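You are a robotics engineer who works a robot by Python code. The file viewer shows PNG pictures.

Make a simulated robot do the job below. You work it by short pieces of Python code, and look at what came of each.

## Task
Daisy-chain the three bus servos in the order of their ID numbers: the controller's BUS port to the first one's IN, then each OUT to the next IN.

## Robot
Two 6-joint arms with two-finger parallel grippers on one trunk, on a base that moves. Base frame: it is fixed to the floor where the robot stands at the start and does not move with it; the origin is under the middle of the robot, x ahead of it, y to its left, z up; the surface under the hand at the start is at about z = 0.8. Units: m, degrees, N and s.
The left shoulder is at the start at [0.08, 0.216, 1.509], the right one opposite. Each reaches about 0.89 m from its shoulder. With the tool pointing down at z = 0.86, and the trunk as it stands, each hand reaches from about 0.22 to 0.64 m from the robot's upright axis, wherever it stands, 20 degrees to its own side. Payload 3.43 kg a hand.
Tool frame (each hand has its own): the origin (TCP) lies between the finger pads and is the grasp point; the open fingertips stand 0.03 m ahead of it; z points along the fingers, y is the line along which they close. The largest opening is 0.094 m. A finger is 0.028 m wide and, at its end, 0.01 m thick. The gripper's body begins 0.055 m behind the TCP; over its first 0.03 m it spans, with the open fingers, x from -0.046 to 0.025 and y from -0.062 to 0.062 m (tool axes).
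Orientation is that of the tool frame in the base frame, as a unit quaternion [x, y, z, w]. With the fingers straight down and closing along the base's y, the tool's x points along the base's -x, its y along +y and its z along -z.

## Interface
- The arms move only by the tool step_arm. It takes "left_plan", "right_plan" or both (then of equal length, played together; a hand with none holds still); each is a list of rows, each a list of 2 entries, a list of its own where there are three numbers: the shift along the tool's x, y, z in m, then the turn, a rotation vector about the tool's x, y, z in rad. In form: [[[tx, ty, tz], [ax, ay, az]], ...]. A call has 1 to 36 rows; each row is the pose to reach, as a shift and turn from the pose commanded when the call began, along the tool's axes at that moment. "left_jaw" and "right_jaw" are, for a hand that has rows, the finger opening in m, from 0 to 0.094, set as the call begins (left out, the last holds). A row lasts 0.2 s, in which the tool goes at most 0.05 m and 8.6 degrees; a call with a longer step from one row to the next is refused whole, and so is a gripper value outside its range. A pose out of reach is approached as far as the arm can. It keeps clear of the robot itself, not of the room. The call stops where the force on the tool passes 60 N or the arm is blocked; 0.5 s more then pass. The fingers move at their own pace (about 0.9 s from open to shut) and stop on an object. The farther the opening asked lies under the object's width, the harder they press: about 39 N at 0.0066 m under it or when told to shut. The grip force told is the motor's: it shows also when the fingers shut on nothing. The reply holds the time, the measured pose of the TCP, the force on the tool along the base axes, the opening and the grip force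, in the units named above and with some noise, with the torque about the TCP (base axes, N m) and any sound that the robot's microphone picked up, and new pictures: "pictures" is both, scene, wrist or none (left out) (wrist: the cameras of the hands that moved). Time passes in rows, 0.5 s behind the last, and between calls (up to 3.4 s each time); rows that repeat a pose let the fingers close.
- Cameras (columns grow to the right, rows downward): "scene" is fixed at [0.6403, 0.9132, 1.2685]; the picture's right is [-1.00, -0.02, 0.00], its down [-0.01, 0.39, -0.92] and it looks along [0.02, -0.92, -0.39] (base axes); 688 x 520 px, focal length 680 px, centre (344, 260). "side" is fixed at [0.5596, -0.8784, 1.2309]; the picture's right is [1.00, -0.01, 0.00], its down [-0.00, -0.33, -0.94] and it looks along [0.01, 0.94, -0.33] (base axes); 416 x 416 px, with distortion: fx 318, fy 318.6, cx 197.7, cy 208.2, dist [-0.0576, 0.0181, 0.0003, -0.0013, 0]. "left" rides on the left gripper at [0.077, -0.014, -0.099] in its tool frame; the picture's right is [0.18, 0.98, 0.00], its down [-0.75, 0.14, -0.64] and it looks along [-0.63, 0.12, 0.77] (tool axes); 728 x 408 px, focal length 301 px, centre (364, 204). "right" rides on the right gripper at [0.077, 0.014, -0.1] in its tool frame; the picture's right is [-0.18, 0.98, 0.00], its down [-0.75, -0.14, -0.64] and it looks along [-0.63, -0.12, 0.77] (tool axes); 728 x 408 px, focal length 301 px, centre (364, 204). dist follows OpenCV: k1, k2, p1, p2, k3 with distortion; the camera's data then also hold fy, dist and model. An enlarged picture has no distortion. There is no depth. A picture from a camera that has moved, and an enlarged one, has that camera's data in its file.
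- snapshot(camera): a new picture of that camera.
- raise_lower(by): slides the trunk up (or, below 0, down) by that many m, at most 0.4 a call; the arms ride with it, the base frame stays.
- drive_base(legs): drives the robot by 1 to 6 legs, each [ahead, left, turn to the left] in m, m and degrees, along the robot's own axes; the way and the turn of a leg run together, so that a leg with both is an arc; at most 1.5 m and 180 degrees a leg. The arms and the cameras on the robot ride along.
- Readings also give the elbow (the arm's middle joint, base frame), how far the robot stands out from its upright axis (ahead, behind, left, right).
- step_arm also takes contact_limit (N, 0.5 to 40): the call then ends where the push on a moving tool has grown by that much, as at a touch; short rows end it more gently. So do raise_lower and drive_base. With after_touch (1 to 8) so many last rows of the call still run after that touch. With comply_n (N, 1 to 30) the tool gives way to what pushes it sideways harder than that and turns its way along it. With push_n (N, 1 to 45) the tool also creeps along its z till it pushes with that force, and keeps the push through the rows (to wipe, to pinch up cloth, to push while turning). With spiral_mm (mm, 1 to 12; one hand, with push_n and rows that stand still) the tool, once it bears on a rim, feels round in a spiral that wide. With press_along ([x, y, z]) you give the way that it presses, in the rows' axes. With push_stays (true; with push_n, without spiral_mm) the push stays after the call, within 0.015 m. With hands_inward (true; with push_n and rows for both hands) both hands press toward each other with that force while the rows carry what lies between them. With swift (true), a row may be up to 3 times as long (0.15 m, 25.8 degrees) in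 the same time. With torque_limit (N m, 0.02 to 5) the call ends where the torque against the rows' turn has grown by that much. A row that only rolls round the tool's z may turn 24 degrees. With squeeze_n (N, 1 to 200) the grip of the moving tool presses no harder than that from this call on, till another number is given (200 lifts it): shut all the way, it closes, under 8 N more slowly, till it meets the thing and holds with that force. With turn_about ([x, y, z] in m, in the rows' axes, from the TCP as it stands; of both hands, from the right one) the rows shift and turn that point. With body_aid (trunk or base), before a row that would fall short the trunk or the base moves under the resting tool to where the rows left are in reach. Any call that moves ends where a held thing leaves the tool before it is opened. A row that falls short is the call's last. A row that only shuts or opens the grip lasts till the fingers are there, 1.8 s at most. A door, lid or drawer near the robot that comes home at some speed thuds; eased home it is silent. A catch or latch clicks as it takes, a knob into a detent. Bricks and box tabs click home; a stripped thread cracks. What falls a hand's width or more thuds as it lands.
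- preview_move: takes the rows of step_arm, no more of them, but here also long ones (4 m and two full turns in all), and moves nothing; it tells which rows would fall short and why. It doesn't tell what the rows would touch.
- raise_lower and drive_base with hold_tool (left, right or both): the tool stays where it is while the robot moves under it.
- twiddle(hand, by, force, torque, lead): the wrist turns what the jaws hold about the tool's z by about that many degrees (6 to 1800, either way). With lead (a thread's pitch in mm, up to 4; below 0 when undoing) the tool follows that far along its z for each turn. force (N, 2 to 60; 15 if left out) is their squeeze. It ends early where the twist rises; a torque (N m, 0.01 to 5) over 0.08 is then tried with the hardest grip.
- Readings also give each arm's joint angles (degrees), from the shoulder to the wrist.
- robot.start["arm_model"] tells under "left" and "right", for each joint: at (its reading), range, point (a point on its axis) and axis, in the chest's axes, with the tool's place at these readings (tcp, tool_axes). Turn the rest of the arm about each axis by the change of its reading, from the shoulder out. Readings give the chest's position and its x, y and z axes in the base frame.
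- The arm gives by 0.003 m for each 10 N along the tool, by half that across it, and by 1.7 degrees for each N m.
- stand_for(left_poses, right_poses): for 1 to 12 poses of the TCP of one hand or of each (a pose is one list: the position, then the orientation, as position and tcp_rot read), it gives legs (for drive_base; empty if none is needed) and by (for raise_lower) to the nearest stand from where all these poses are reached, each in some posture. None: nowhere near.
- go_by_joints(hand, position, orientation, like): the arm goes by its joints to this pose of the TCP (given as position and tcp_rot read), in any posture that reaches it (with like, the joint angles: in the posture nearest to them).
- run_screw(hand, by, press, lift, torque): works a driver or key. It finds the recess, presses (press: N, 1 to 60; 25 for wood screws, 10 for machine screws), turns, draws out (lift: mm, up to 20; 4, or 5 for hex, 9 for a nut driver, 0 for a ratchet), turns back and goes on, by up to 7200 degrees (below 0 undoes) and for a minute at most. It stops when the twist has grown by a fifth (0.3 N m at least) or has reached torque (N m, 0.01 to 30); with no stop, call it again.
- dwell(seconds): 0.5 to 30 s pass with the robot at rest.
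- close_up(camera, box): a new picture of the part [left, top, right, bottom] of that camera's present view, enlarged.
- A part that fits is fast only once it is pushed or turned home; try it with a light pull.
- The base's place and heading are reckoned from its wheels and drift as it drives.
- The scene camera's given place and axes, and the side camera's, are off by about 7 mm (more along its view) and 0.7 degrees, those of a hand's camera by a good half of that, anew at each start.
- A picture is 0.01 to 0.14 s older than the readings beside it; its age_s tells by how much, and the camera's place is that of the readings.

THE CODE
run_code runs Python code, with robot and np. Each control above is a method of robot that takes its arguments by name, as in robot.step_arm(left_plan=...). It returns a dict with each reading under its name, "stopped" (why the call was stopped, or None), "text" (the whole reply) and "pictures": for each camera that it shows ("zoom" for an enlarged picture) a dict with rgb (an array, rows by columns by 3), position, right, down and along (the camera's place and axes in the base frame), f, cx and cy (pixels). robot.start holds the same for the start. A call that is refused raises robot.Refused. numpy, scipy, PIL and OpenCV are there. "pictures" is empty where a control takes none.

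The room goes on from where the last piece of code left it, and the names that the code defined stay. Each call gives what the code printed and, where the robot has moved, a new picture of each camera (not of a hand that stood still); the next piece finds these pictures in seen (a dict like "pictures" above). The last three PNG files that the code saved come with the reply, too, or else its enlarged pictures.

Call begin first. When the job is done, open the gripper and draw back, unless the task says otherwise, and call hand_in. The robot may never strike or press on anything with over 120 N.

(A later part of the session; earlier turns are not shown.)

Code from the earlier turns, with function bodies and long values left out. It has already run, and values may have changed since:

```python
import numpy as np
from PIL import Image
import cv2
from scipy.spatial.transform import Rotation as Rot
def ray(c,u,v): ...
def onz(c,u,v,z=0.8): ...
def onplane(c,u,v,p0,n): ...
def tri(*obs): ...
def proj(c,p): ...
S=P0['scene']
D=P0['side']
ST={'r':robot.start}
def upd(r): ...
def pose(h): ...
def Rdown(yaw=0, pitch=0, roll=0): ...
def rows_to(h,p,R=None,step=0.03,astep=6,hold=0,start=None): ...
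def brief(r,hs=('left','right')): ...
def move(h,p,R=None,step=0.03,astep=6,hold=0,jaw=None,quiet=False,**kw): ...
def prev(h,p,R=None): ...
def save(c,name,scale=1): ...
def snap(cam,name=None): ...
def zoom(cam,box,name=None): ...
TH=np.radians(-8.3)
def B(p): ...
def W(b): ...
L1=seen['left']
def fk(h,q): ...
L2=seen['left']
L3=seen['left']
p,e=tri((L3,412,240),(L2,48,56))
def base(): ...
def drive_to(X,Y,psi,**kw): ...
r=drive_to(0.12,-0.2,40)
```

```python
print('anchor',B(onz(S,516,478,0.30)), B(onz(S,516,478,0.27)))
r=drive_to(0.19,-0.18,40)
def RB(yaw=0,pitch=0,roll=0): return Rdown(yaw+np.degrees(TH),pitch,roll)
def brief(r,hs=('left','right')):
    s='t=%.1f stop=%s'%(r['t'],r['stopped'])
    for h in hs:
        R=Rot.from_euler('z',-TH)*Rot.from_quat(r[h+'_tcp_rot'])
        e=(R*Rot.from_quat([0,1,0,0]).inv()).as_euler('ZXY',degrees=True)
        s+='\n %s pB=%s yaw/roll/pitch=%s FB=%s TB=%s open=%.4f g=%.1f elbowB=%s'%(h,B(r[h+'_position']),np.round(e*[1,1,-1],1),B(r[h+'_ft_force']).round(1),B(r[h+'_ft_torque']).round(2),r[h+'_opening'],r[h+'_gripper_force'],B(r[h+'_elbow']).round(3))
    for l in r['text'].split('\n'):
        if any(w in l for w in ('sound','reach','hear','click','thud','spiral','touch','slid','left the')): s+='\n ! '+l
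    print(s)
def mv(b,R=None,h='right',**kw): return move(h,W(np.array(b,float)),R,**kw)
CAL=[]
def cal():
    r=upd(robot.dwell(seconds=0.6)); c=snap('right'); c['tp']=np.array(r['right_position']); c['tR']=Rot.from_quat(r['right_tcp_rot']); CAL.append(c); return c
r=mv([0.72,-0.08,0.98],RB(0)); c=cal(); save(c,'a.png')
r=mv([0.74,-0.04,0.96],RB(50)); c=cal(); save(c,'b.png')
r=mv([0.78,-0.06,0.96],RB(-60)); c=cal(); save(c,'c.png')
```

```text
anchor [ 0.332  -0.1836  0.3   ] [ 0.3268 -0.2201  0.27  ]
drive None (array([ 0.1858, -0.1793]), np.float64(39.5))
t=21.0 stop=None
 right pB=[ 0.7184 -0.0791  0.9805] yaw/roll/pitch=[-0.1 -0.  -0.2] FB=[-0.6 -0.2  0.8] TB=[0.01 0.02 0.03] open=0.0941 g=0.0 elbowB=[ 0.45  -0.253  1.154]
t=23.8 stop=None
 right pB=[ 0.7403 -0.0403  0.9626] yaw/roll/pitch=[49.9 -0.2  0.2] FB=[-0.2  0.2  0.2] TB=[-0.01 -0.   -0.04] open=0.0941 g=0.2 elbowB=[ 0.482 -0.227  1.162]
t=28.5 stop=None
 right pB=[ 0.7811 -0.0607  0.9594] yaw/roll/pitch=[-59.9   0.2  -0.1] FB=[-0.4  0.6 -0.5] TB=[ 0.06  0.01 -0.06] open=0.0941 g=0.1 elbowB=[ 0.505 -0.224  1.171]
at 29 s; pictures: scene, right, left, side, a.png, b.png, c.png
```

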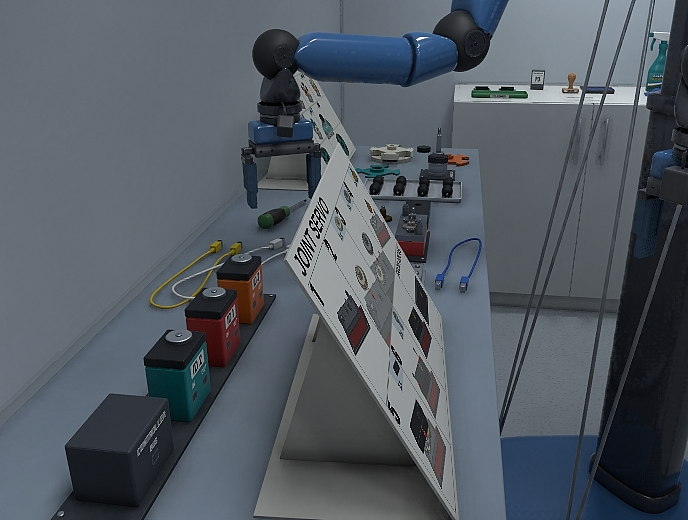

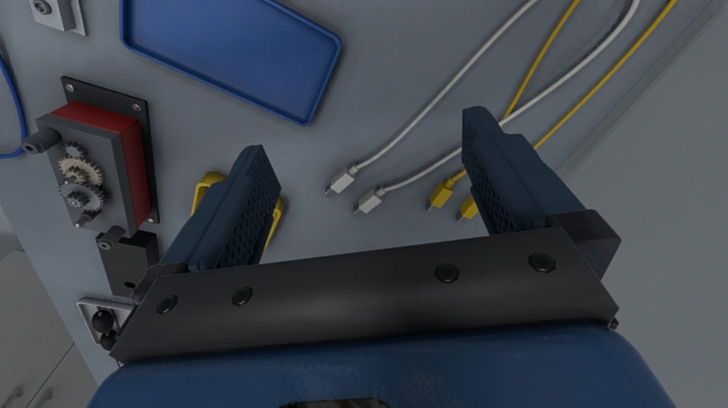

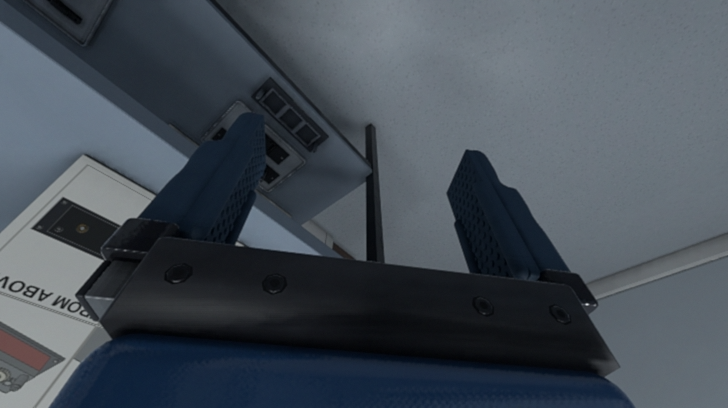

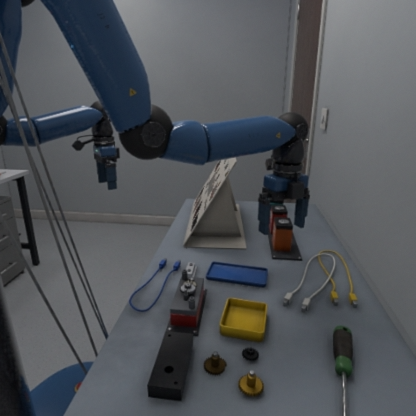

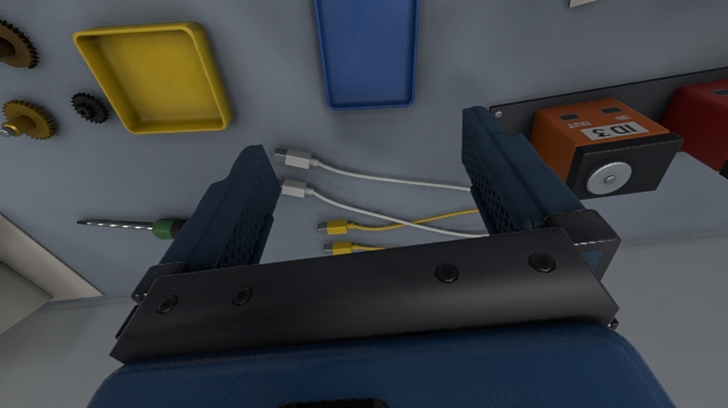

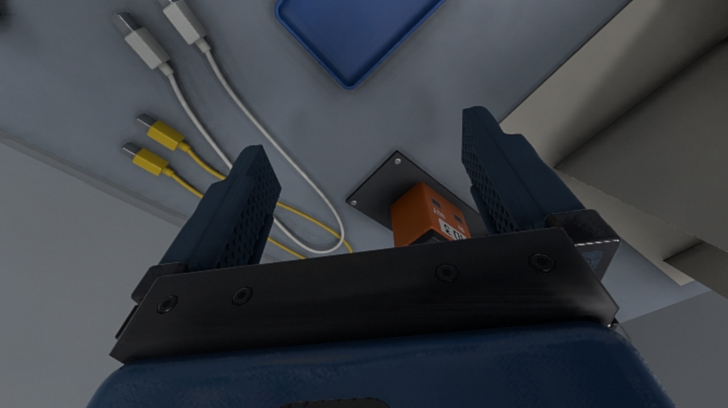

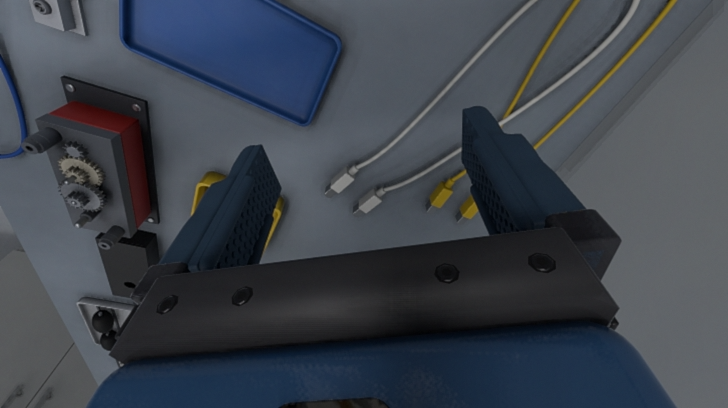

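```python
s1,e=tri((CAL[0],498,114),(CAL[1],398,161)); print(B(s1),e)
s2=onz(CAL[1],353,203,s1[2]); print(B(s2))
c=CAL[1]
Rc=np.array([c['right'],c['down'],c['along']]).T
print(c['tR'].inv().apply(c['position']-c['tp']), c['tR'].inv().as_matrix()@Rc)
def avgpose(h='right',n=4):
    ps=[];qs=[]
    for i in range(n):
        r=upd(robot.dwell(seconds=0.5)); ps.append(r[h+'_position']); qs.append(r[h+'_tcp_rot'])
    return np.mean(ps,0),Rot.from_quat(qs).mean(),np.std(ps,0)
r0=robot.snapshot(camera='right'); print(r0.keys())
p,R,sd=avgpose(n=6); print(p,sd)
for i in range(4):
    r0=robot.snapshot(camera='right'); c=r0['pictures']['right']; print(c['position'],c['along'],r0.get('right_position'),r0.get('t'))
```

```text
[0.787  0.0427 0.7946] [0.0002, 0.0002]
[0.8612 0.0415 0.7946]
[ 0.0762  0.0133 -0.0998] [[-0.1828 -0.7518 -0.6337]
 [ 0.9832 -0.1396 -0.118 ]
 [ 0.0004 -0.6446  0.7645]]
dict_keys(['stopped', 'text', 'taken', 'pictures'])
[ 0.7644 -0.1726  0.9597] [0. 0. 0.]
[ 0.7494 -0.0956  1.0593] [ 0.1255 -0.6264 -0.7694] None None
[ 0.7494 -0.0956  1.0593] [ 0.1255 -0.6264 -0.7694] None None
[ 0.7494 -0.0956  1.0593] [ 0.1255 -0.6264 -0.7694] None None
[ 0.7494 -0.0956  1.0593] [ 0.1255 -0.6264 -0.7694] None None
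at 32 s; pictures: scene, side
```

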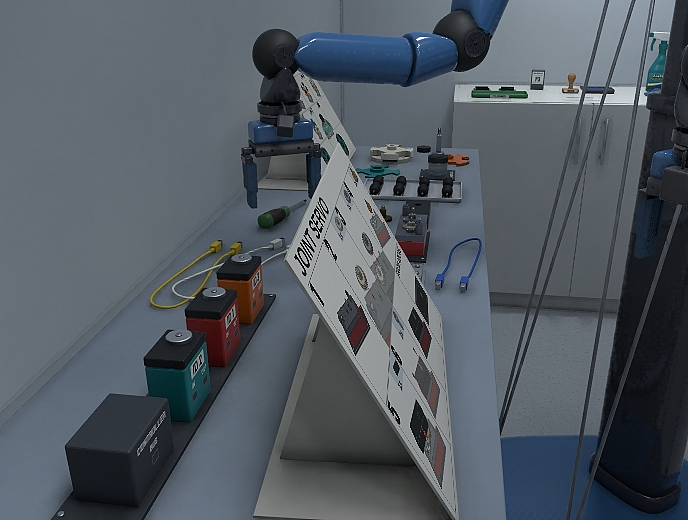

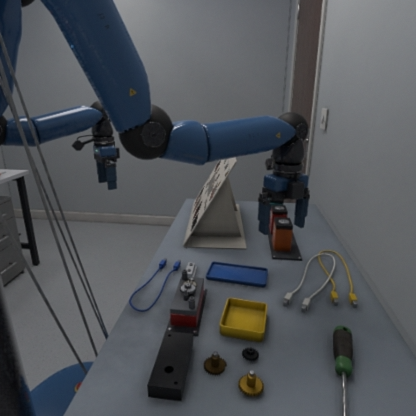

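```python
MASK=np.zeros((408,728),np.uint8)
cv2.fillPoly(MASK,[np.array([(75,408),(108,345),(132,275),(158,262),(205,187),(225,176),(243,144),(265,143),(283,185),(265,261),(488,233),(461,160),(461,105),(488,105),(502,132),(524,132),(585,207),(622,232),(621,330),(685,408)])],1)
MASK=cv2.dilate(MASK,np.ones((15,15),np.uint8))
def vis(c,p):
    u,v=proj(c,p); return 8<u<720 and 8<v<400 and not MASK[int(v),int(u)]
def zat(cam,c,p,name=None,k=6):
    u,v=proj(c,p); Hh,Ww=c['rgb'].shape[:2]; w,h=Ww/k,Hh/k
    l=min(max(u-w/2,0),Ww-w); t=min(max(v-h/2,0),Hh-h)
    return zoom(cam,[l,t,l+w,t+h],name)
OBS=[]
poses=[([0.80,-0.02,0.96],-10,0),([0.80,0.03,0.95],-30,0),([0.83,0.03,0.95],20,0),([0.82,0.02,0.95],60,0),([0.83,0.02,0.93],90,0),([0.83,-0.03,0.90],90,0),([0.82,-0.08,0.90],90,25),([0.80,-0.03,0.95],120,10),([0.78,-0.03,0.95],45,20),([0.76,0.0,0.95],10,15)]
for b,yw,pt in poses:
    r=mv(b,RB(yw,pt),astep=8,quiet=True); upd(robot.dwell(seconds=0.6)); c=snap('right')
    for i,s in enumerate((s1,s2)):
        if vis(c,s):
            z=zat('right',c,s); OBS.append((i,c,z,s))
    print(B(ST['r']['right_position']),len(OBS))
tiles=[]
for i,c,z,s in OBS:
    u,v=proj(z,s); im=cv2.getRectSubPix(z['rgb'],(160,160),(float(u),float(v))); tiles.append(im)
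while len(tiles)%6: tiles.append(np.zeros_like(tiles[0]))
Image.fromarray(np.vstack([np.hstack(tiles[i:i+6]) for i in range(0,len(tiles),6)])).save('a.png')
```

```text
[ 0.7998 -0.0202  0.9605] 2
[0.8011 0.0302 0.9505] 4
[0.8292 0.0306 0.9496] 6
[0.8205 0.0202 0.9501] 8
[0.8298 0.0196 0.9308] 10
[ 0.8315 -0.029   0.9004] 12
[ 0.8186 -0.0805  0.8989] 14
[ 0.7997 -0.0289  0.9501] 16
[ 0.7786 -0.0328  0.9488] 18
[0.7615 0.001  0.9517] 20
at 53 s; pictures: scene, right, side, a.png
```

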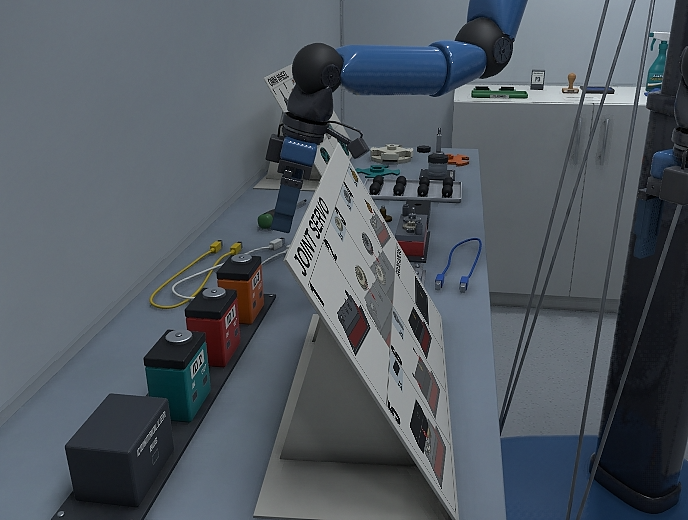

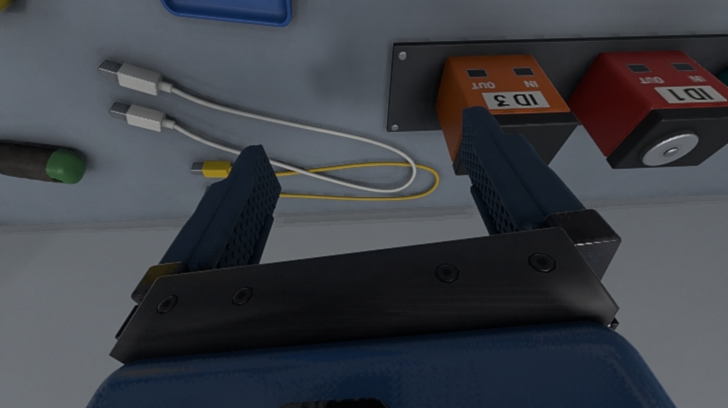

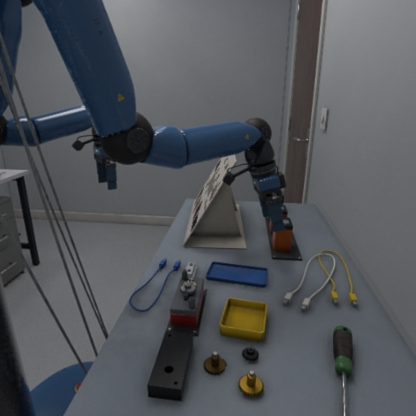

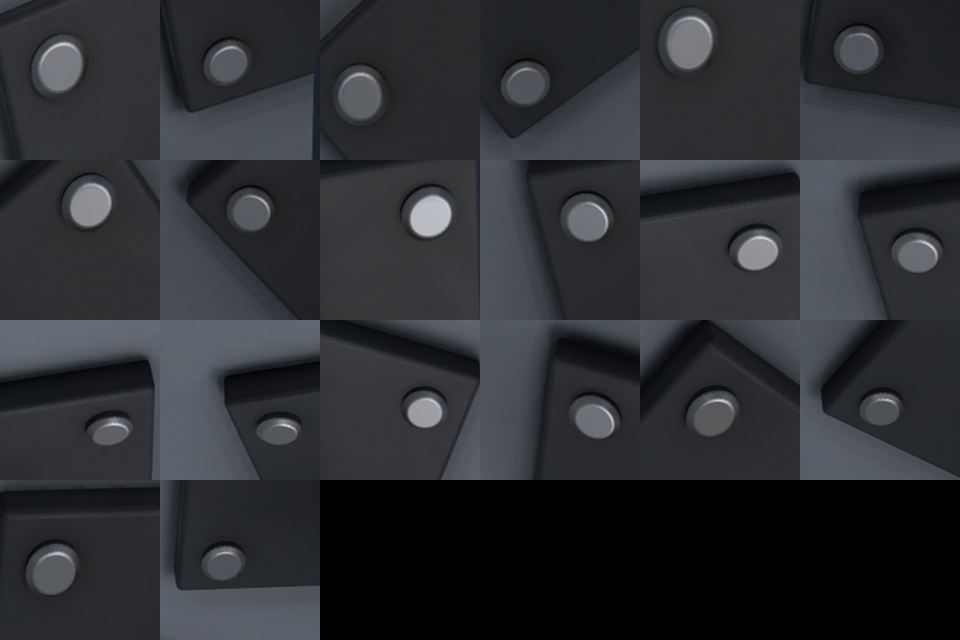

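```python
from scipy.optimize import least_squares
cs=[(60,67),(228,63),(360,96),(525,84),(689,43),(858,50),(90,205),(250,212),(430,216),(587,221),(758,253),(917,255),(110,432),(279,431),(424,412),(595,418),(713,414),(881,410),(53,571),(224,564)]
UV=[]
for k,((i,c,z,s),(a,b)) in enumerate(zip(OBS,cs)):
    u,v=proj(z,s); UV.append((u+a-160*(k%6)-79.5, v+b-160*(k//6)-79.5))
def corr(c,d):
    Rc=np.array([c['right'],c['down'],c['along']]).T
    R2=Rc@Rot.from_rotvec(d[3:6]).as_matrix()
    o=dict(c); o['position']=c['position']+Rc@d[:3]; o['right'],o['down'],o['along']=R2.T
    return o
print(OBS[0][2]['along'],OBS[0][1]['along'],OBS[0][2]['f'],OBS[0][2]['cx'],OBS[0][2]['cy'])
def res(x):
    out=[]
    for (i,c,z,s),uv in zip(OBS,UV):
        out+=list((proj(corr(z,x[:6]),x[6+3*i:9+3*i])-uv)/6)
    return np.array(out+list(x[:3]/0.004*0.3)+list(x[3:6]/0.007*0.3))
sol=least_squares(res,np.r_[np.zeros(6),s1,s2],x_scale=0.001)
DC=sol.x[:6]; print(DC[:3],np.degrees(DC[3:]),B(sol.x[6:9]),B(sol.x[9:12])); print(res(sol.x)[:-6].reshape(-1,2).round(2).T)
J=sol.jac; print(np.sqrt(np.diag(np.linalg.inv(J.T@J)))*np.std(res(sol.x)))
```

```text
[ 0.5593 -0.3094 -0.7691] [ 0.5593 -0.3094 -0.7691] 1794.0 -53.7 1217.3
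[0.0007 0.001  0.0019] [-0.2242 -0.2385  0.2732] [0.7851 0.0378 0.808 ] [0.8546 0.037  0.8078]
[[-0.24 -0.44 -0.43 -0.35 -0.14  0.05 -0.73 -0.45  0.32  0.56 -0.22 -0.11 -0.15 -0.22 -0.58 -0.91  1.54  1.14  0.88  0.52]
 [ 0.27  0.23  0.18  0.26 -0.06  0.04  0.09  0.05  0.26  0.28 -1.06 -0.94  0.43  0.55  0.11  0.33 -0.97 -1.01  0.74  0.23]]
[0.0013 0.0016 0.0015 0.0077 0.0052 0.0034 0.0002 0.0002 0.0009 0.0003 0.0003 0.0011]
at 53 s; pictures: none, as the robot has not moved
```

```python
_snap0,_zoom0=snap,zoom
def snap(cam='right',name=None):
    c=_snap0(cam,name); return corr(c,DC) if cam=='right' else c
def zoom(cam,box,name=None):
    c=_zoom0(cam,box,name); return corr(c,DC) if cam=='right' else c
cA=snap()
for uv in [(100,66),(162,86),(110,108),(163,122)]: print(B(onz(cA,*uv,0.808)))
print('wall',B(onz(cA,100,229)),B(onz(cA,700,205)))
r=mv([0.82,-0.15,0.90],RB(-90),astep=8)
upd(robot.dwell(seconds=0.6)); c=snap('right','a.png')
z1=zat('right',c,W([0.83,-0.16,0.81]),'b.png',k=3)
```

```text
[ 0.7831 -0.1866  0.808 ]
[ 0.8011 -0.1516  0.808 ]
[ 0.8191 -0.2043  0.808 ]
[ 0.8357 -0.1698  0.808 ]
wall [ 1.0162 -0.3573  0.8   ] [1.0345 0.5062 0.8   ]
t=55.8 stop=None
 right pB=[ 0.8209 -0.1506  0.9009] yaw/roll/pitch=[-90.2  -0.1   0.1] FB=[0.9 0.8 1. ] TB=[ 0.    0.   -0.01] open=0.0941 g=0.0 elbowB=[ 0.525 -0.249  1.175]
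at 56 s; pictures: scene, right, side, a.png, b.png
```

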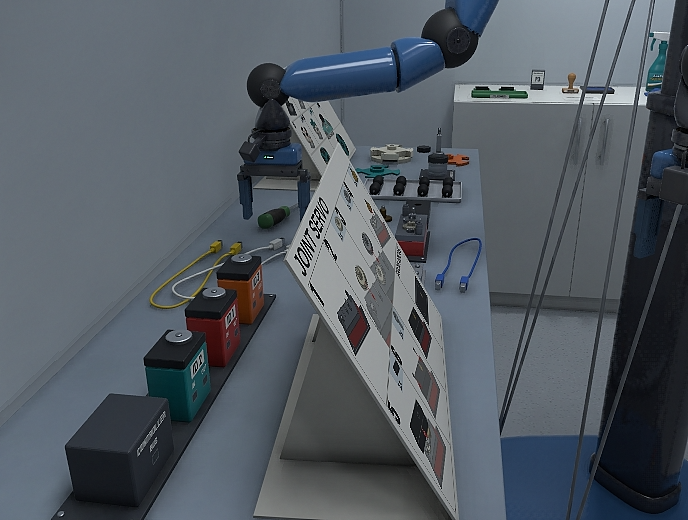

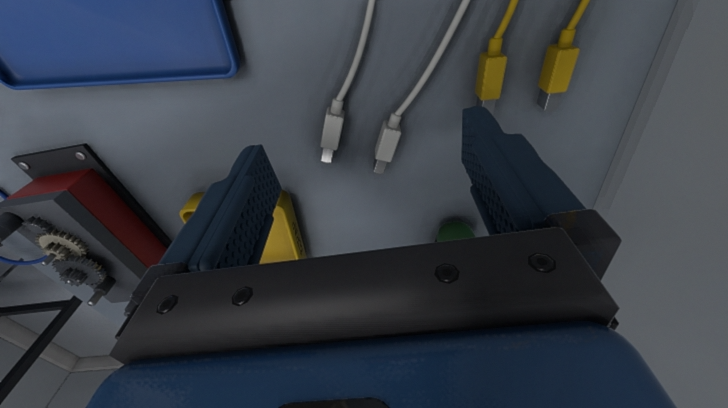

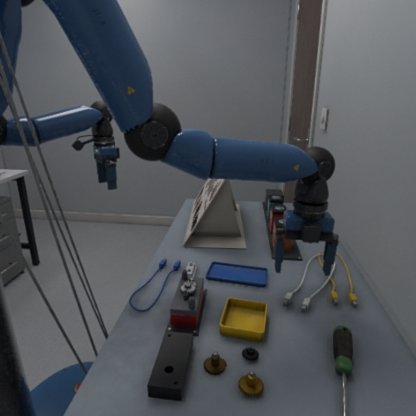

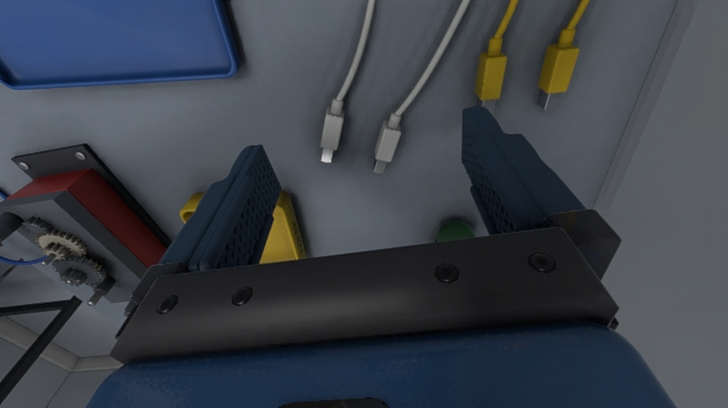

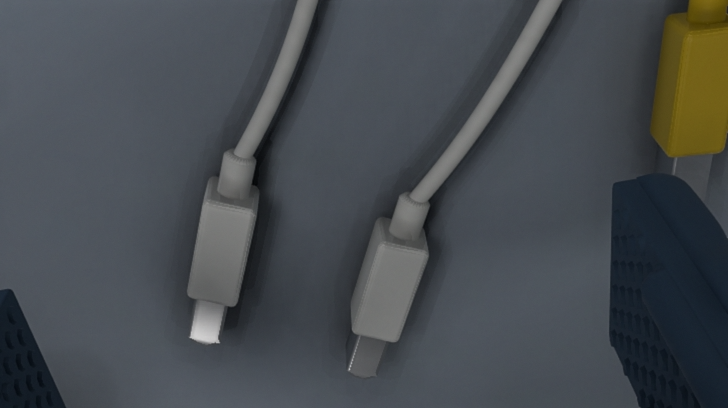

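```python
def plugpose(c,rl,rr,fl,fr,z):
    P=[B(onz(c,*uv,z)) for uv in (rl,rr,fl,fr)]
    rear=(P[0]+P[1])/2; front=(P[2]+P[3])/2; d=front-rear
    yaw=np.degrees(np.arctan2(d[1],d[0]))
    print('front',front,'len %.4f w %.4f %.4f yaw %.1f'%(np.linalg.norm(d),np.linalg.norm(P[0]-P[1]),np.linalg.norm(P[2]-P[3]),yaw))
    return front,yaw
w1=plugpose(z1,(204,202),(257,210),(187,296),(237,306),0.814)
w2=plugpose(z1,(381,241),(429,252),(352,333),(398,343),0.814)
r=mv([0.75,-0.12,0.85],RB(-90),jaw=0.0,hold=3)
r=mv([0.75,-0.12,0.822],RB(-90),step=0.002,contact_limit=3)
print(r['text'])
c=snap('right','a.png'); zat('right',c,pose('right')[0]+[0,0,-0.02],'a.png',k=3)
c=snap('side'); zat('side',c,pose('right')[0],'b.png',k=6)
```

```text
front [ 0.7916 -0.1747  0.814 ] len 0.0239 w 0.0115 0.0117 yaw -114.9
front [ 0.8273 -0.1918  0.814 ] len 0.0245 w 0.0112 0.0115 yaw -114.5
t=57.8 stop=None
 right pB=[ 0.749  -0.1183  0.8505] yaw/roll/pitch=[-89.9  -0.   -0.5] FB=[-0.1  0.5 -0.6] TB=[-0.01  0.04 -0.01] open=0.0000 g=30.5 elbowB=[ 0.474 -0.252  1.158]
t=59.5 stop=stopped in row 6 (right hand): the force on the tool changed by as much as was asked; the commanded pose now lies on the row's line, as far along as the tool got
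 right pB=[ 0.7479 -0.1188  0.8423] yaw/roll/pitch=[-90.    0.2   0.1] FB=[ 0.9 -0.1  1. ] TB=[-0.02 -0.01 -0.01] open=0.0000 g=29.4 elbowB=[ 0.481 -0.248  1.159]
t: 59.5
left_position: [0.2637, 0.1621, 0.9802]
left_tcp_rot: [-0.272, 0.962, 0.001, -0.002]
left_ft_force: [0.9, 0.0, 0.6]
left_ft_torque: [0.02, 0.01, 0.0]
left_opening: 0.0939
left_gripper_force: 0.2
left_joint angles: [12.2, -23.9, 0.0, 124.8, -0.2, -101.0, -12.1]
left_elbow: [0.0322, -0.0604, 1.1626]
right_position: [0.7229, -0.2255, 0.8423]
right_tcp_rot: [0.756, 0.654, 0.001, 0.002]
right_ft_force: [0.9, -0.2, 1.0]
right_ft_torque: [-0.02, -0.01, -0.01]
right_opening: 0.0
right_gripper_force: 29.4
right_joint angles: [13.7, 10.7, 0.0, 65.4, -0.1, -76.0, 115.9]
right_elbow: [0.4406, -0.3147, 1.1594]
right joints allow a turn about the tool's z of: [50.0, -280.0]
trunk travel left (down, up): [-0.84, 0.0]
robot x, y, heading: [0.1575, -0.2043, 31.2]
stands out: [0.558, 0.4, 0.371, 0.361]
chest position: [0.1582, -0.2045, 1.5077]
chest axes: [[0.8545, 0.5194, -0.0001], [-0.5194, 0.8545, 0.0], [0.0001, 0.0001, 1.0]]
stopped in row 6 (right hand): the force on the tool changed by as much as was asked; the commanded pose now lies on the row's line, as far along as the tool got
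at 60 s; pictures: scene, right, side, a.png, b.png
```

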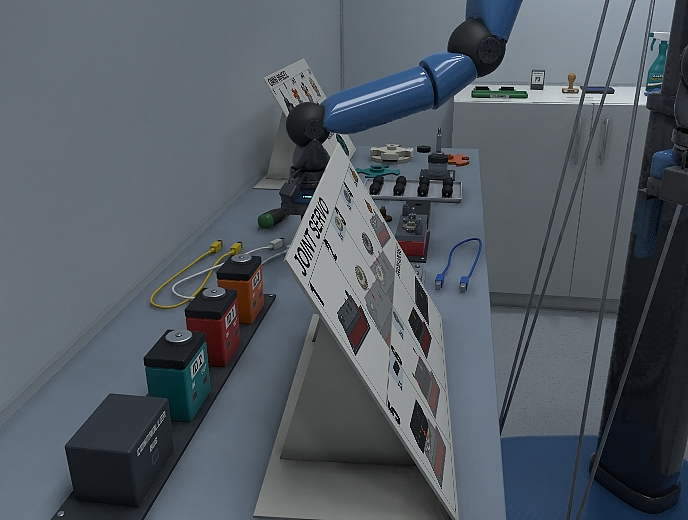

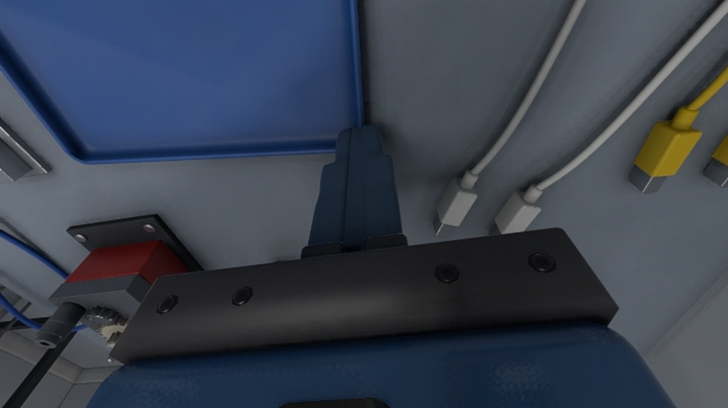

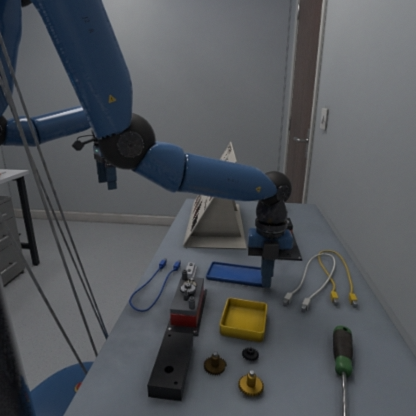

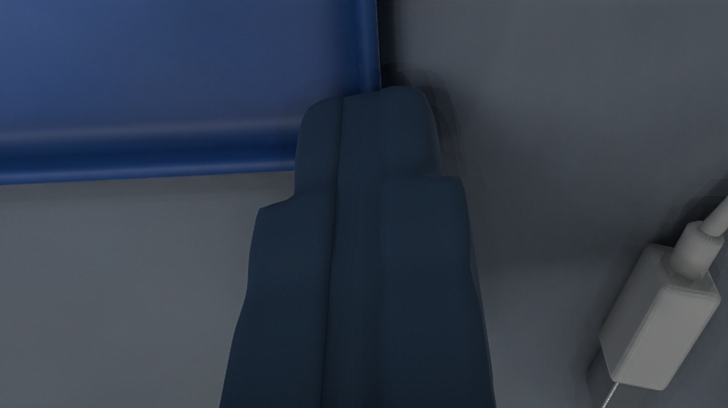

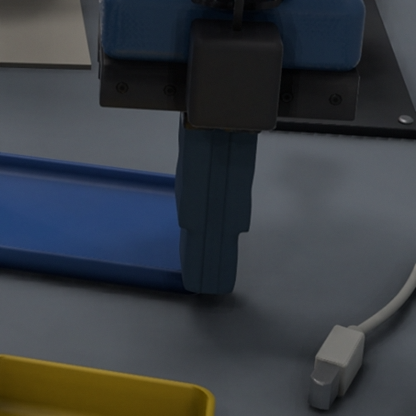

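```python
r=mv([0.75,-0.12,0.89],RB(-90))
a,b_,c_=[corr(x,DC) for x in CAL[:3]]
print('blue tray',[B(onz(a,*uv,0.812)).round(3) for uv in [(327,110),(414,105)]],[B(onz(c_,*uv,0.812)).round(3) for uv in [(118,42),(308,128),(345,38)]])
print('yellow tray',[B(onz(a,*uv,0.822)).round(3) for uv in [(72,32),(200,20),(232,130),(130,134)]])
print('screwdriver',[B(onz(a,*uv,0.812)).round(3) for uv in [(78,222),(165,228)]],B(onz(cA,86,166,0.812)))
print('stand corner',B(onz(a,570,8,0.803)), B(onz(b_,552,166,0.803)))
print('rail',[B(onz(cA,*uv,0.806)).round(3) for uv in [(393,43),(387,131),(727,35)]])
print('gearbox',[B(onz(c_,*uv,0.803)).round(3) for uv in [(62,76),(147,100),(158,222)]])
print('bracket',[B(onz(c_,*uv,0.803)).round(3) for uv in [(85,35)]])
print('white loop',[B(onz(cA,*uv,0.802)).round(3) for uv in [(414,172),(390,190),(380,145)]],'yellow loop',B(onz(cA,438,180,0.802)))
```

```text
t=60.4 stop=None
 right pB=[ 0.7511 -0.1216  0.8902] yaw/roll/pitch=[-90.6  -0.1   0.1] FB=[-0.6 -0.4  0. ] TB=[0.03 0.03 0.02] open=0.0000 g=30.2 elbowB=[ 0.47  -0.257  1.155]
blue tray [array([ 0.748, -0.12 ,  0.812]), array([ 0.758, -0.041,  0.812])] [array([ 0.603, -0.095,  0.812]), array([ 0.749, -0.116,  0.812]), array([ 0.76 , -0.038,  0.812])]
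yellow tray [array([ 0.648, -0.291,  0.822]), array([ 0.66 , -0.191,  0.822]), array([ 0.746, -0.209,  0.822]), array([ 0.731, -0.305,  0.822])]
screwdriver [array([ 0.827, -0.457,  0.812]), array([ 0.856, -0.359,  0.812])] [ 0.8815 -0.2691  0.812 ]
stand corner [0.7082 0.0858 0.803 ] [0.6922 0.165  0.803 ]
rail [array([0.776, 0.03 , 0.806]), array([0.859, 0.029, 0.806]), array([0.779, 0.286, 0.806])]
gearbox [array([ 0.55 , -0.141,  0.803]), array([ 0.613, -0.14 ,  0.803]), array([ 0.609, -0.294,  0.803])]
bracket [array([ 0.575, -0.101,  0.803])]
white loop [array([0.926, 0.065, 0.802]), array([0.958, 0.039, 0.802]), array([0.881, 0.024, 0.802])] yellow loop [0.9429 0.0958 0.802 ]
at 60 s; pictures: scene, right, side
```

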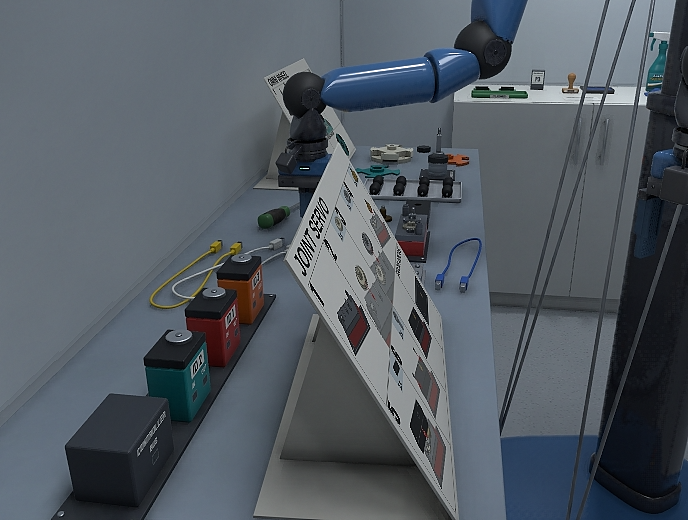

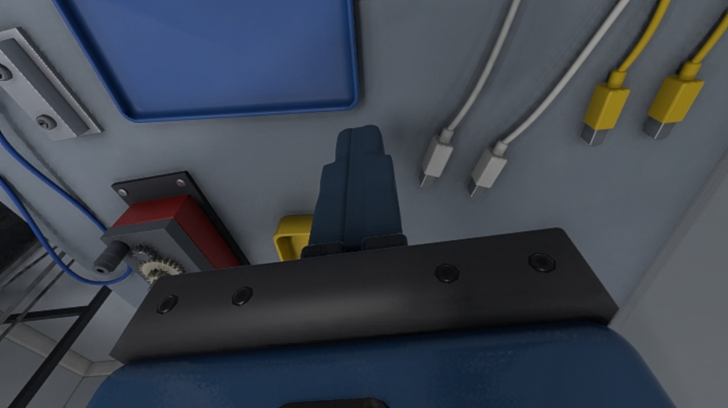

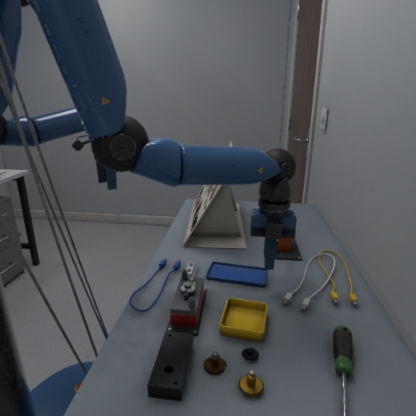

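```python
def dirv(yaw): return np.array([np.cos(np.radians(yaw)),np.sin(np.radians(yaw)),0])
f,yw=w1
g=f-dirv(yw)*0.012
r=mv([g[0],g[1],0.86],RB(yw),jaw=0.03,hold=2)
r=mv([g[0],g[1],0.84],RB(yw),hold=1)
r=mv([g[0],g[1],0.824],RB(yw),step=0.0015,contact_limit=3)
c=snap(); zat('right',c,W([g[0],g[1],0.808]),'a.png',k=3)
c=snap('side'); zat('side',c,W([g[0],g[1],0.82]),'b.png',k=6)
```

```text
t=62.0 stop=None
 right pB=[ 0.7957 -0.1624  0.8588] yaw/roll/pitch=[-114.2   -0.3   -0.2] FB=[-0.6 -0.1 -0.2] TB=[ 0.01 -0.01 -0.01] open=0.0302 g=0.1 elbowB=[ 0.513 -0.254  1.168]
t=62.8 stop=None
 right pB=[ 0.7975 -0.1646  0.8391] yaw/roll/pitch=[-115.2    0.1    0.3] FB=[-0.7  0.2 -0.7] TB=[-0.02  0.01  0.01] open=0.0302 g=0.2 elbowB=[ 0.519 -0.252  1.172]
t=65.2 stop=stopped in row 9 (right hand): the force on the tool changed by as much as was asked; the commanded pose now lies on the row's line, as far along as the tool got
 right pB=[ 0.7984 -0.1625  0.8305] yaw/roll/pitch=[-115.2   -0.    -0.2] FB=[-0.2 -0.   0.8] TB=[0.04 0.04 0.03] open=0.0302 g=0.1 elbowB=[ 0.525 -0.251  1.173]
at 65 s; pictures: scene, right, side, a.png, b.png
```

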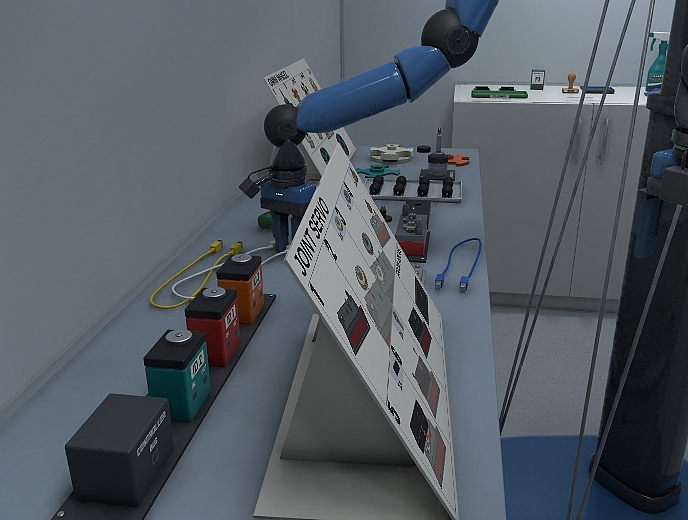

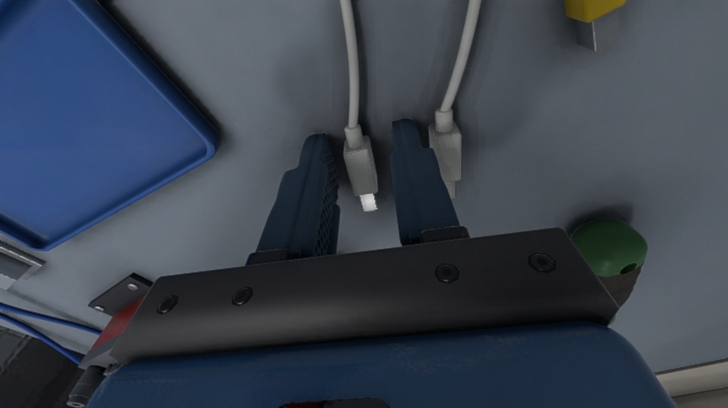

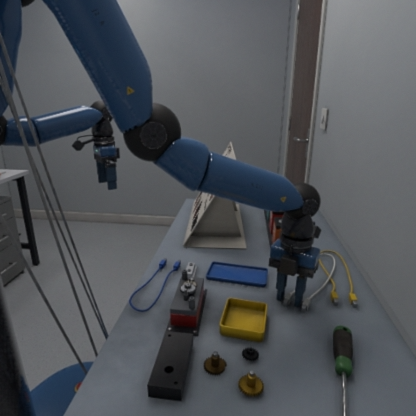

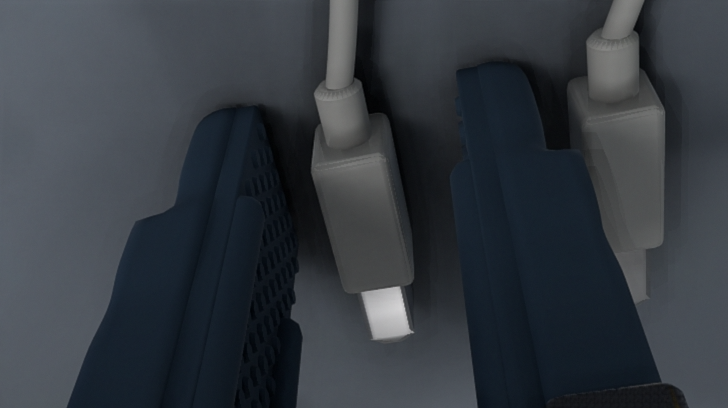

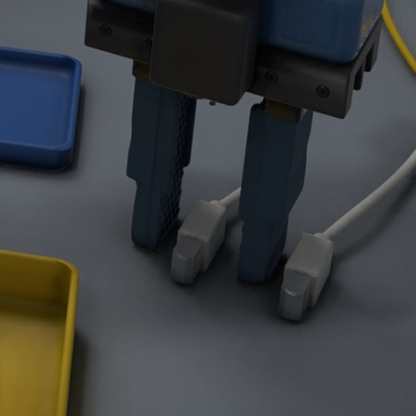

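```python
for i in range(3):
    r=upd(robot.dwell(seconds=0.5)); print(B(r['right_position']),r['right_tcp_rot'],r['right_ft_force'])
c=snap(); z=zat('right',c,W([g[0],g[1],0.808]),k=3)
w1b=plugpose(z,(311,163),(387,152),(342,293),(409,283),0.814)
r=mv([g[0],g[1],0.838],RB(yw),hold=1)
for i in range(3):
    r=upd(robot.dwell(seconds=0.5)); print(B(r['right_position']),r['right_tcp_rot'],r['right_ft_force'])
def jaw(w,h='right',n=5,**kw):
    r=upd(robot.step_arm(**{h+'_plan':[[[0,0,0],[0,0,0]]]*n,h+'_jaw':w},**kw)); brief(r,(h,)); return r
r=jaw(0.0,squeeze_n=25)
c=snap(); zat('right',c,W([g[0],g[1],0.808]),'a.png',k=3)
r=mv([g[0],g[1],0.865],RB(yw),hold=1)
c=snap('side'); zat('side',c,W([g[0],g[1],0.83]),'b.png',k=4)
```

```text
[ 0.7984 -0.1625  0.8305] [0.881, 0.473, 0.001, -0.001] [0.3, 0.9, 1.0]
[ 0.7983 -0.1626  0.8305] [0.881, 0.473, 0.001, -0.001] [-0.9, 0.2, 1.4]
[ 0.7983 -0.1626  0.8305] [0.881, 0.473, 0.001, -0.001] [-0.7, 0.9, 0.9]
front [ 0.791  -0.1747  0.814 ] len 0.0245 w 0.0113 0.0112 yaw -117.0
t=67.3 stop=None
 right pB=[ 0.796  -0.1646  0.8369] yaw/roll/pitch=[-114.8   -0.1   -0.2] FB=[-0.5 -0.3 -0.1] TB=[-0.01 -0.05  0.01] open=0.0300 g=0.0 elbowB=[ 0.521 -0.252  1.172]
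[ 0.7964 -0.1644  0.8367] [0.879, 0.476, 0.001, -0.002] [-0.6, -0.1, -0.3]
[ 0.7965 -0.1643  0.8367] [0.879, 0.476, 0.001, -0.002] [-0.4, -0.3, 0.2]
[ 0.7964 -0.1644  0.8367] [0.879, 0.476, 0.001, -0.002] [-0.1, -0.6, -0.4]
t=70.9 stop=None
 right pB=[ 0.7965 -0.1645  0.8365] yaw/roll/pitch=[-114.8   -0.1   -0.1] FB=[ 0.  -1.   1.6] TB=[-0.03 -0.    0.02] open=0.0110 g=24.5 elbowB=[ 0.518 -0.255  1.174]
t=71.6 stop=None
 right pB=[ 0.7961 -0.1636  0.8656] yaw/roll/pitch=[-114.7    0.4    0.1] FB=[-0.6 -0.4 -0.1] TB=[-0.02  0.02  0.03] open=0.0110 g=24.7 elbowB=[ 0.506 -0.257  1.167]
at 72 s; pictures: scene, right, side, a.png, b.png
```

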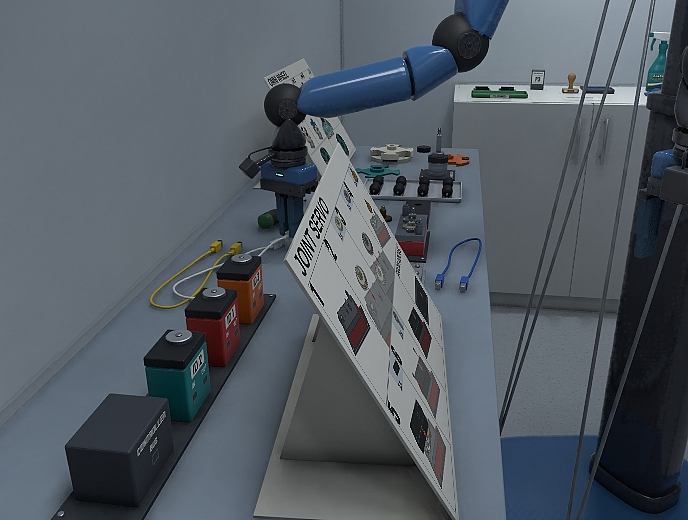

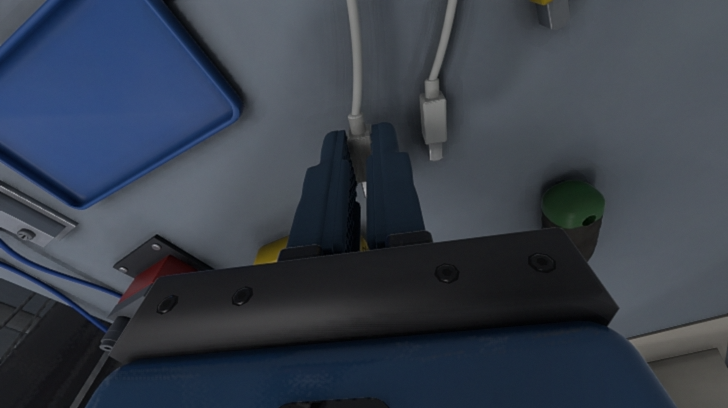

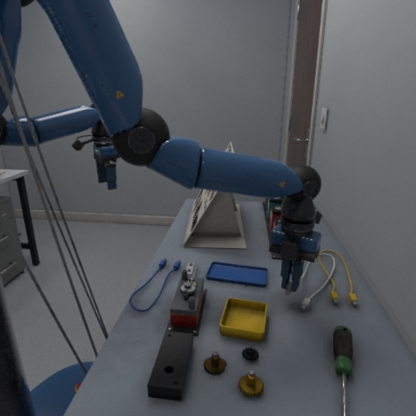

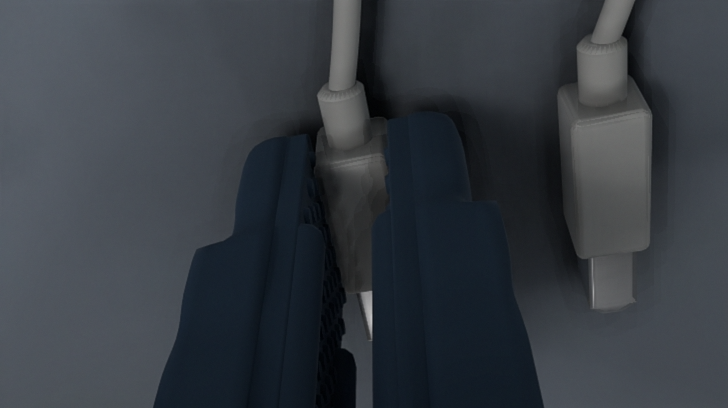

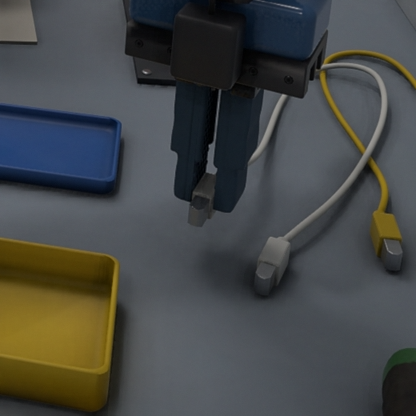

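```python
def mvp(b,R,pt,**kw):
    return move('right',W(np.array(b,float))-R.apply(pt),R,**kw)
PT=np.array([0,0,0.030])
R55=RB(yw,0,55)
prev('right',W([g[0],g[1],0.815])-R55.apply(PT),R55)
r=mvp([g[0],g[1],0.835],RB(yw,0,28),PT)
r=mvp([g[0],g[1],0.835],R55,PT)
c=snap('side'); zat('side',c,W([g[0],g[1],0.83]),'b.png',k=3)
```

```text
right hand would fall short: row 6, 7 (row 6: joint 6 at its end (1 is at the shoulder); short by 0.006 m and 6.0 degrees; another posture of the arm reaches the last pose; with body_aid the robot looks for a place from which the rows are in reach)
t=73.0 stop=None
 right pB=[ 0.7833 -0.1585  0.8624] yaw/roll/pitch=[-114.9   28.1   -0.2] FB=[-0.   0.1  0.4] TB=[ 0.02  0.   -0.01] open=0.0110 g=25.0 elbowB=[ 0.438 -0.269  1.151]
t=74.0 stop=None
 right pB=[ 0.7792 -0.1559  0.8595] yaw/roll/pitch=[-115.1   43.1   -0. ] FB=[ 0.6 -0.3  1.2] TB=[0.   0.   0.01] open=0.0110 g=24.6 elbowB=[ 0.422 -0.268  1.148]
 ! right hand out of reach, approached as far as the arm can: row 4 (row 4: joint 6 at its end (1 is at the shoulder); short by 0.005 m and 6.0 degrees)
at 74 s; pictures: scene, right, side, b.png
```

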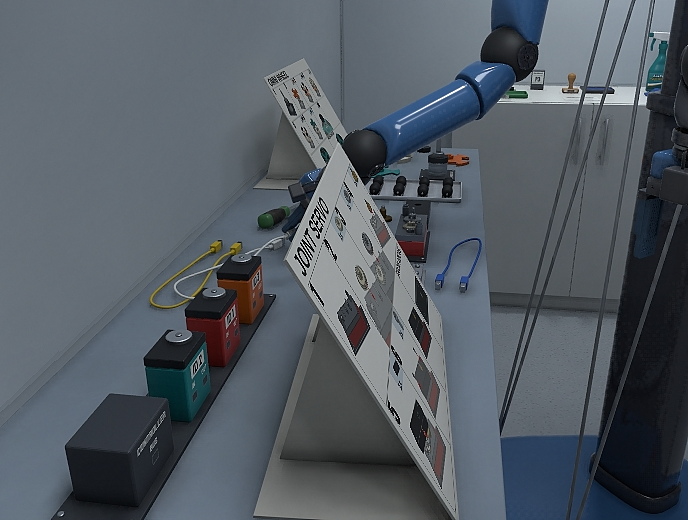

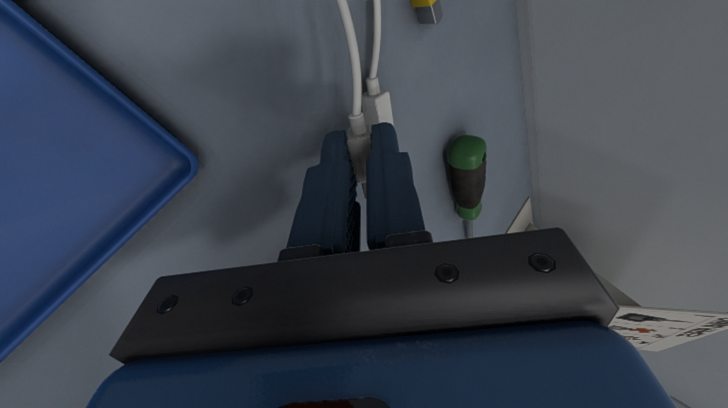

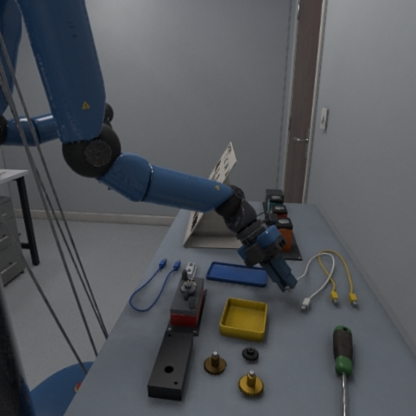

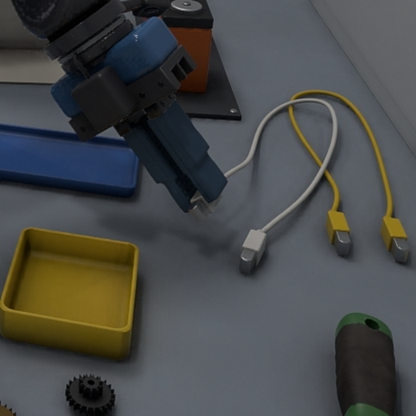

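```python
IDX=[0,1,3,4,5,6]
def chest(dz=0,basepose=None):
    r=ST['r']
    if basepose is None: return np.array(r['chest position'])+[0,0,dz],np.array(r['chest axes']).T
    X,Y,psi=basepose; return W([X,Y,1.508+dz]),Rot.from_euler('z',psi+np.degrees(TH),degrees=True).as_matrix()
def ik(p,R,h='right',q0=None,dz=0,basepose=None):
    cp,cR=chest(dz,basepose); q0=np.array(ST['r'][h+'_joint angles'] if q0 is None else q0,float)
    pl=cR.T@(p-cp); Rl=cR.T@R.as_matrix()
    def f(x):
        q=q0.copy(); q[IDX]=x; a,b,_=fk(h,q)
        return np.r_[a-pl,0.2*Rot.from_matrix(b@Rl.T).as_rotvec()]
    lo=np.full(6,-400.);lo[2]=2;hi=np.full(6,400.)
    x0=q0[IDX].copy(); x0[2]=max(x0[2],3)
    s=least_squares(f,x0,bounds=(lo,hi)); q=q0.copy(); q[IDX]=s.x
    pts=fk(h,q)[2]@cR.T+cp
    return q,np.linalg.norm(s.fun),pts
print(ST['r']['right_joint angles'])
for dz in (0,-0.15,-0.25):
  for y_ in (-115,-100,-90,-75):
    R=RB(y_,0,55); q,e,pts=ik(W([0.80,-0.16,0.81])-R.apply(PT),R,dz=dz); print(dz,y_,q.round(0),round(e,4),B(pts[3]).round(3))
```

```text
[2.9, 1.3, 0.0, 69.6, -45.8, -57.1, 172.9]
0 -115 [ -2.   7.   0.  49. -69. -54. 200.] 0.0 [ 0.445 -0.24   1.153]
0 -100 [  3.  -1.   0.  59. -73. -39. 190.] 0.0 [ 0.411 -0.275  1.146]
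0 -90 [  9.  -4.   0.  62. -75. -26. 182.] 0.0 [ 0.393 -0.289  1.144]
0 -75 [ 19.  -7.   0.  65. -53.  -5. 146.] 0.0 [ 0.379 -0.296  1.144]
-0.15 -115 [ -2.  -5.   0.  93. -53. -70. 168.] 0.0 [ 0.39  -0.289  0.994]
-0.15 -100 [  3. -11.   0.  99. -47. -54. 154.] 0.0 [ 0.357 -0.315  0.996]
-0.15 -90 [  9. -15.   0. 102. -38. -43. 139.] 0.0 [ 0.338 -0.323  0.998]
-0.15 -75 [ 19. -17.   0. 104.  -8. -32. 100.] 0.0 [ 0.319 -0.318  1.001]
-0.25 -115 [ -2.  -5.   0. 110. -50. -81. 154.] 0.0 [ 0.39  -0.289  0.894]
-0.25 -100 [  3. -11.   0. 117. -40. -67. 140.] 0.0 [ 0.357 -0.315  0.896]
-0.25 -90 [  9. -15.   0. 120. -30. -58. 126.] 0.0 [ 0.337 -0.323  0.899]
-0.25 -75 [ 19. -17.   0. 122.  -6. -50.  97.] 0.0 [ 0.317 -0.319  0.902]
at 74 s; pictures: none, as the robot has not moved
```

```python
r=upd(robot.raise_lower(by=-0.13,hold_tool='right')); brief(r)
yw=-105
R55=RB(yw,0,56)
r=mvp([0.797,-0.164,0.825],R55,PT,hold=1)
r=mvp([0.797,-0.164,0.803],R55,PT,step=0.0015,contact_limit=2.5)
p,R=pose('right'); print(B(p+R.apply(PT)))
c=snap('side'); zat('side',c,W([g[0],g[1],0.82]),'b.png',k=6)
c=snap(); zat('right',c,W([g[0],g[1],0.808]),'a.png',k=3)
```

```text
t=76.6 stop=None
 left pB=[0.2371 0.1982 0.8515] yaw/roll/pitch=[39.9  0.2 -0.2] FB=[0.5 0.3 0.1] TB=[0.03 0.03 0.01] open=0.0939 g=0.1 elbowB=[ 0.041 -0.052  1.033]
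 right pB=[ 0.7794 -0.1562  0.86  ] yaw/roll/pitch=[-115.1   42.9    0. ] FB=[ 0.  -0.9  0. ] TB=[-0.02 -0.02  0.03] open=0.0110 g=24.4 elbowB=[ 0.397 -0.286  1.014]
t=77.5 stop=None
 right pB=[ 0.7725 -0.1576  0.8394] yaw/roll/pitch=[-104.6   56.1    0.3] FB=[ 0.5 -0.8 -0.3] TB=[-0.03 -0.   -0.02] open=0.0110 g=25.2 elbowB=[ 0.365 -0.31   1.014]
t=80.0 stop=stopped in row 10 (right hand): the force on the tool changed by as much as was asked; the commanded pose now lies on the row's line, as far along as the tool got
 right pB=[ 0.7723 -0.1572  0.8292] yaw/roll/pitch=[-104.6   56.1    0.3] FB=[ 0.3 -0.1  1.3] TB=[ 0.03 -0.04  0.05] open=0.0109 g=24.3 elbowB=[ 0.365 -0.312  1.014]
[ 0.7963 -0.1636  0.8125]
at 80 s; pictures: scene, right, left, side, b.png, a.png
```

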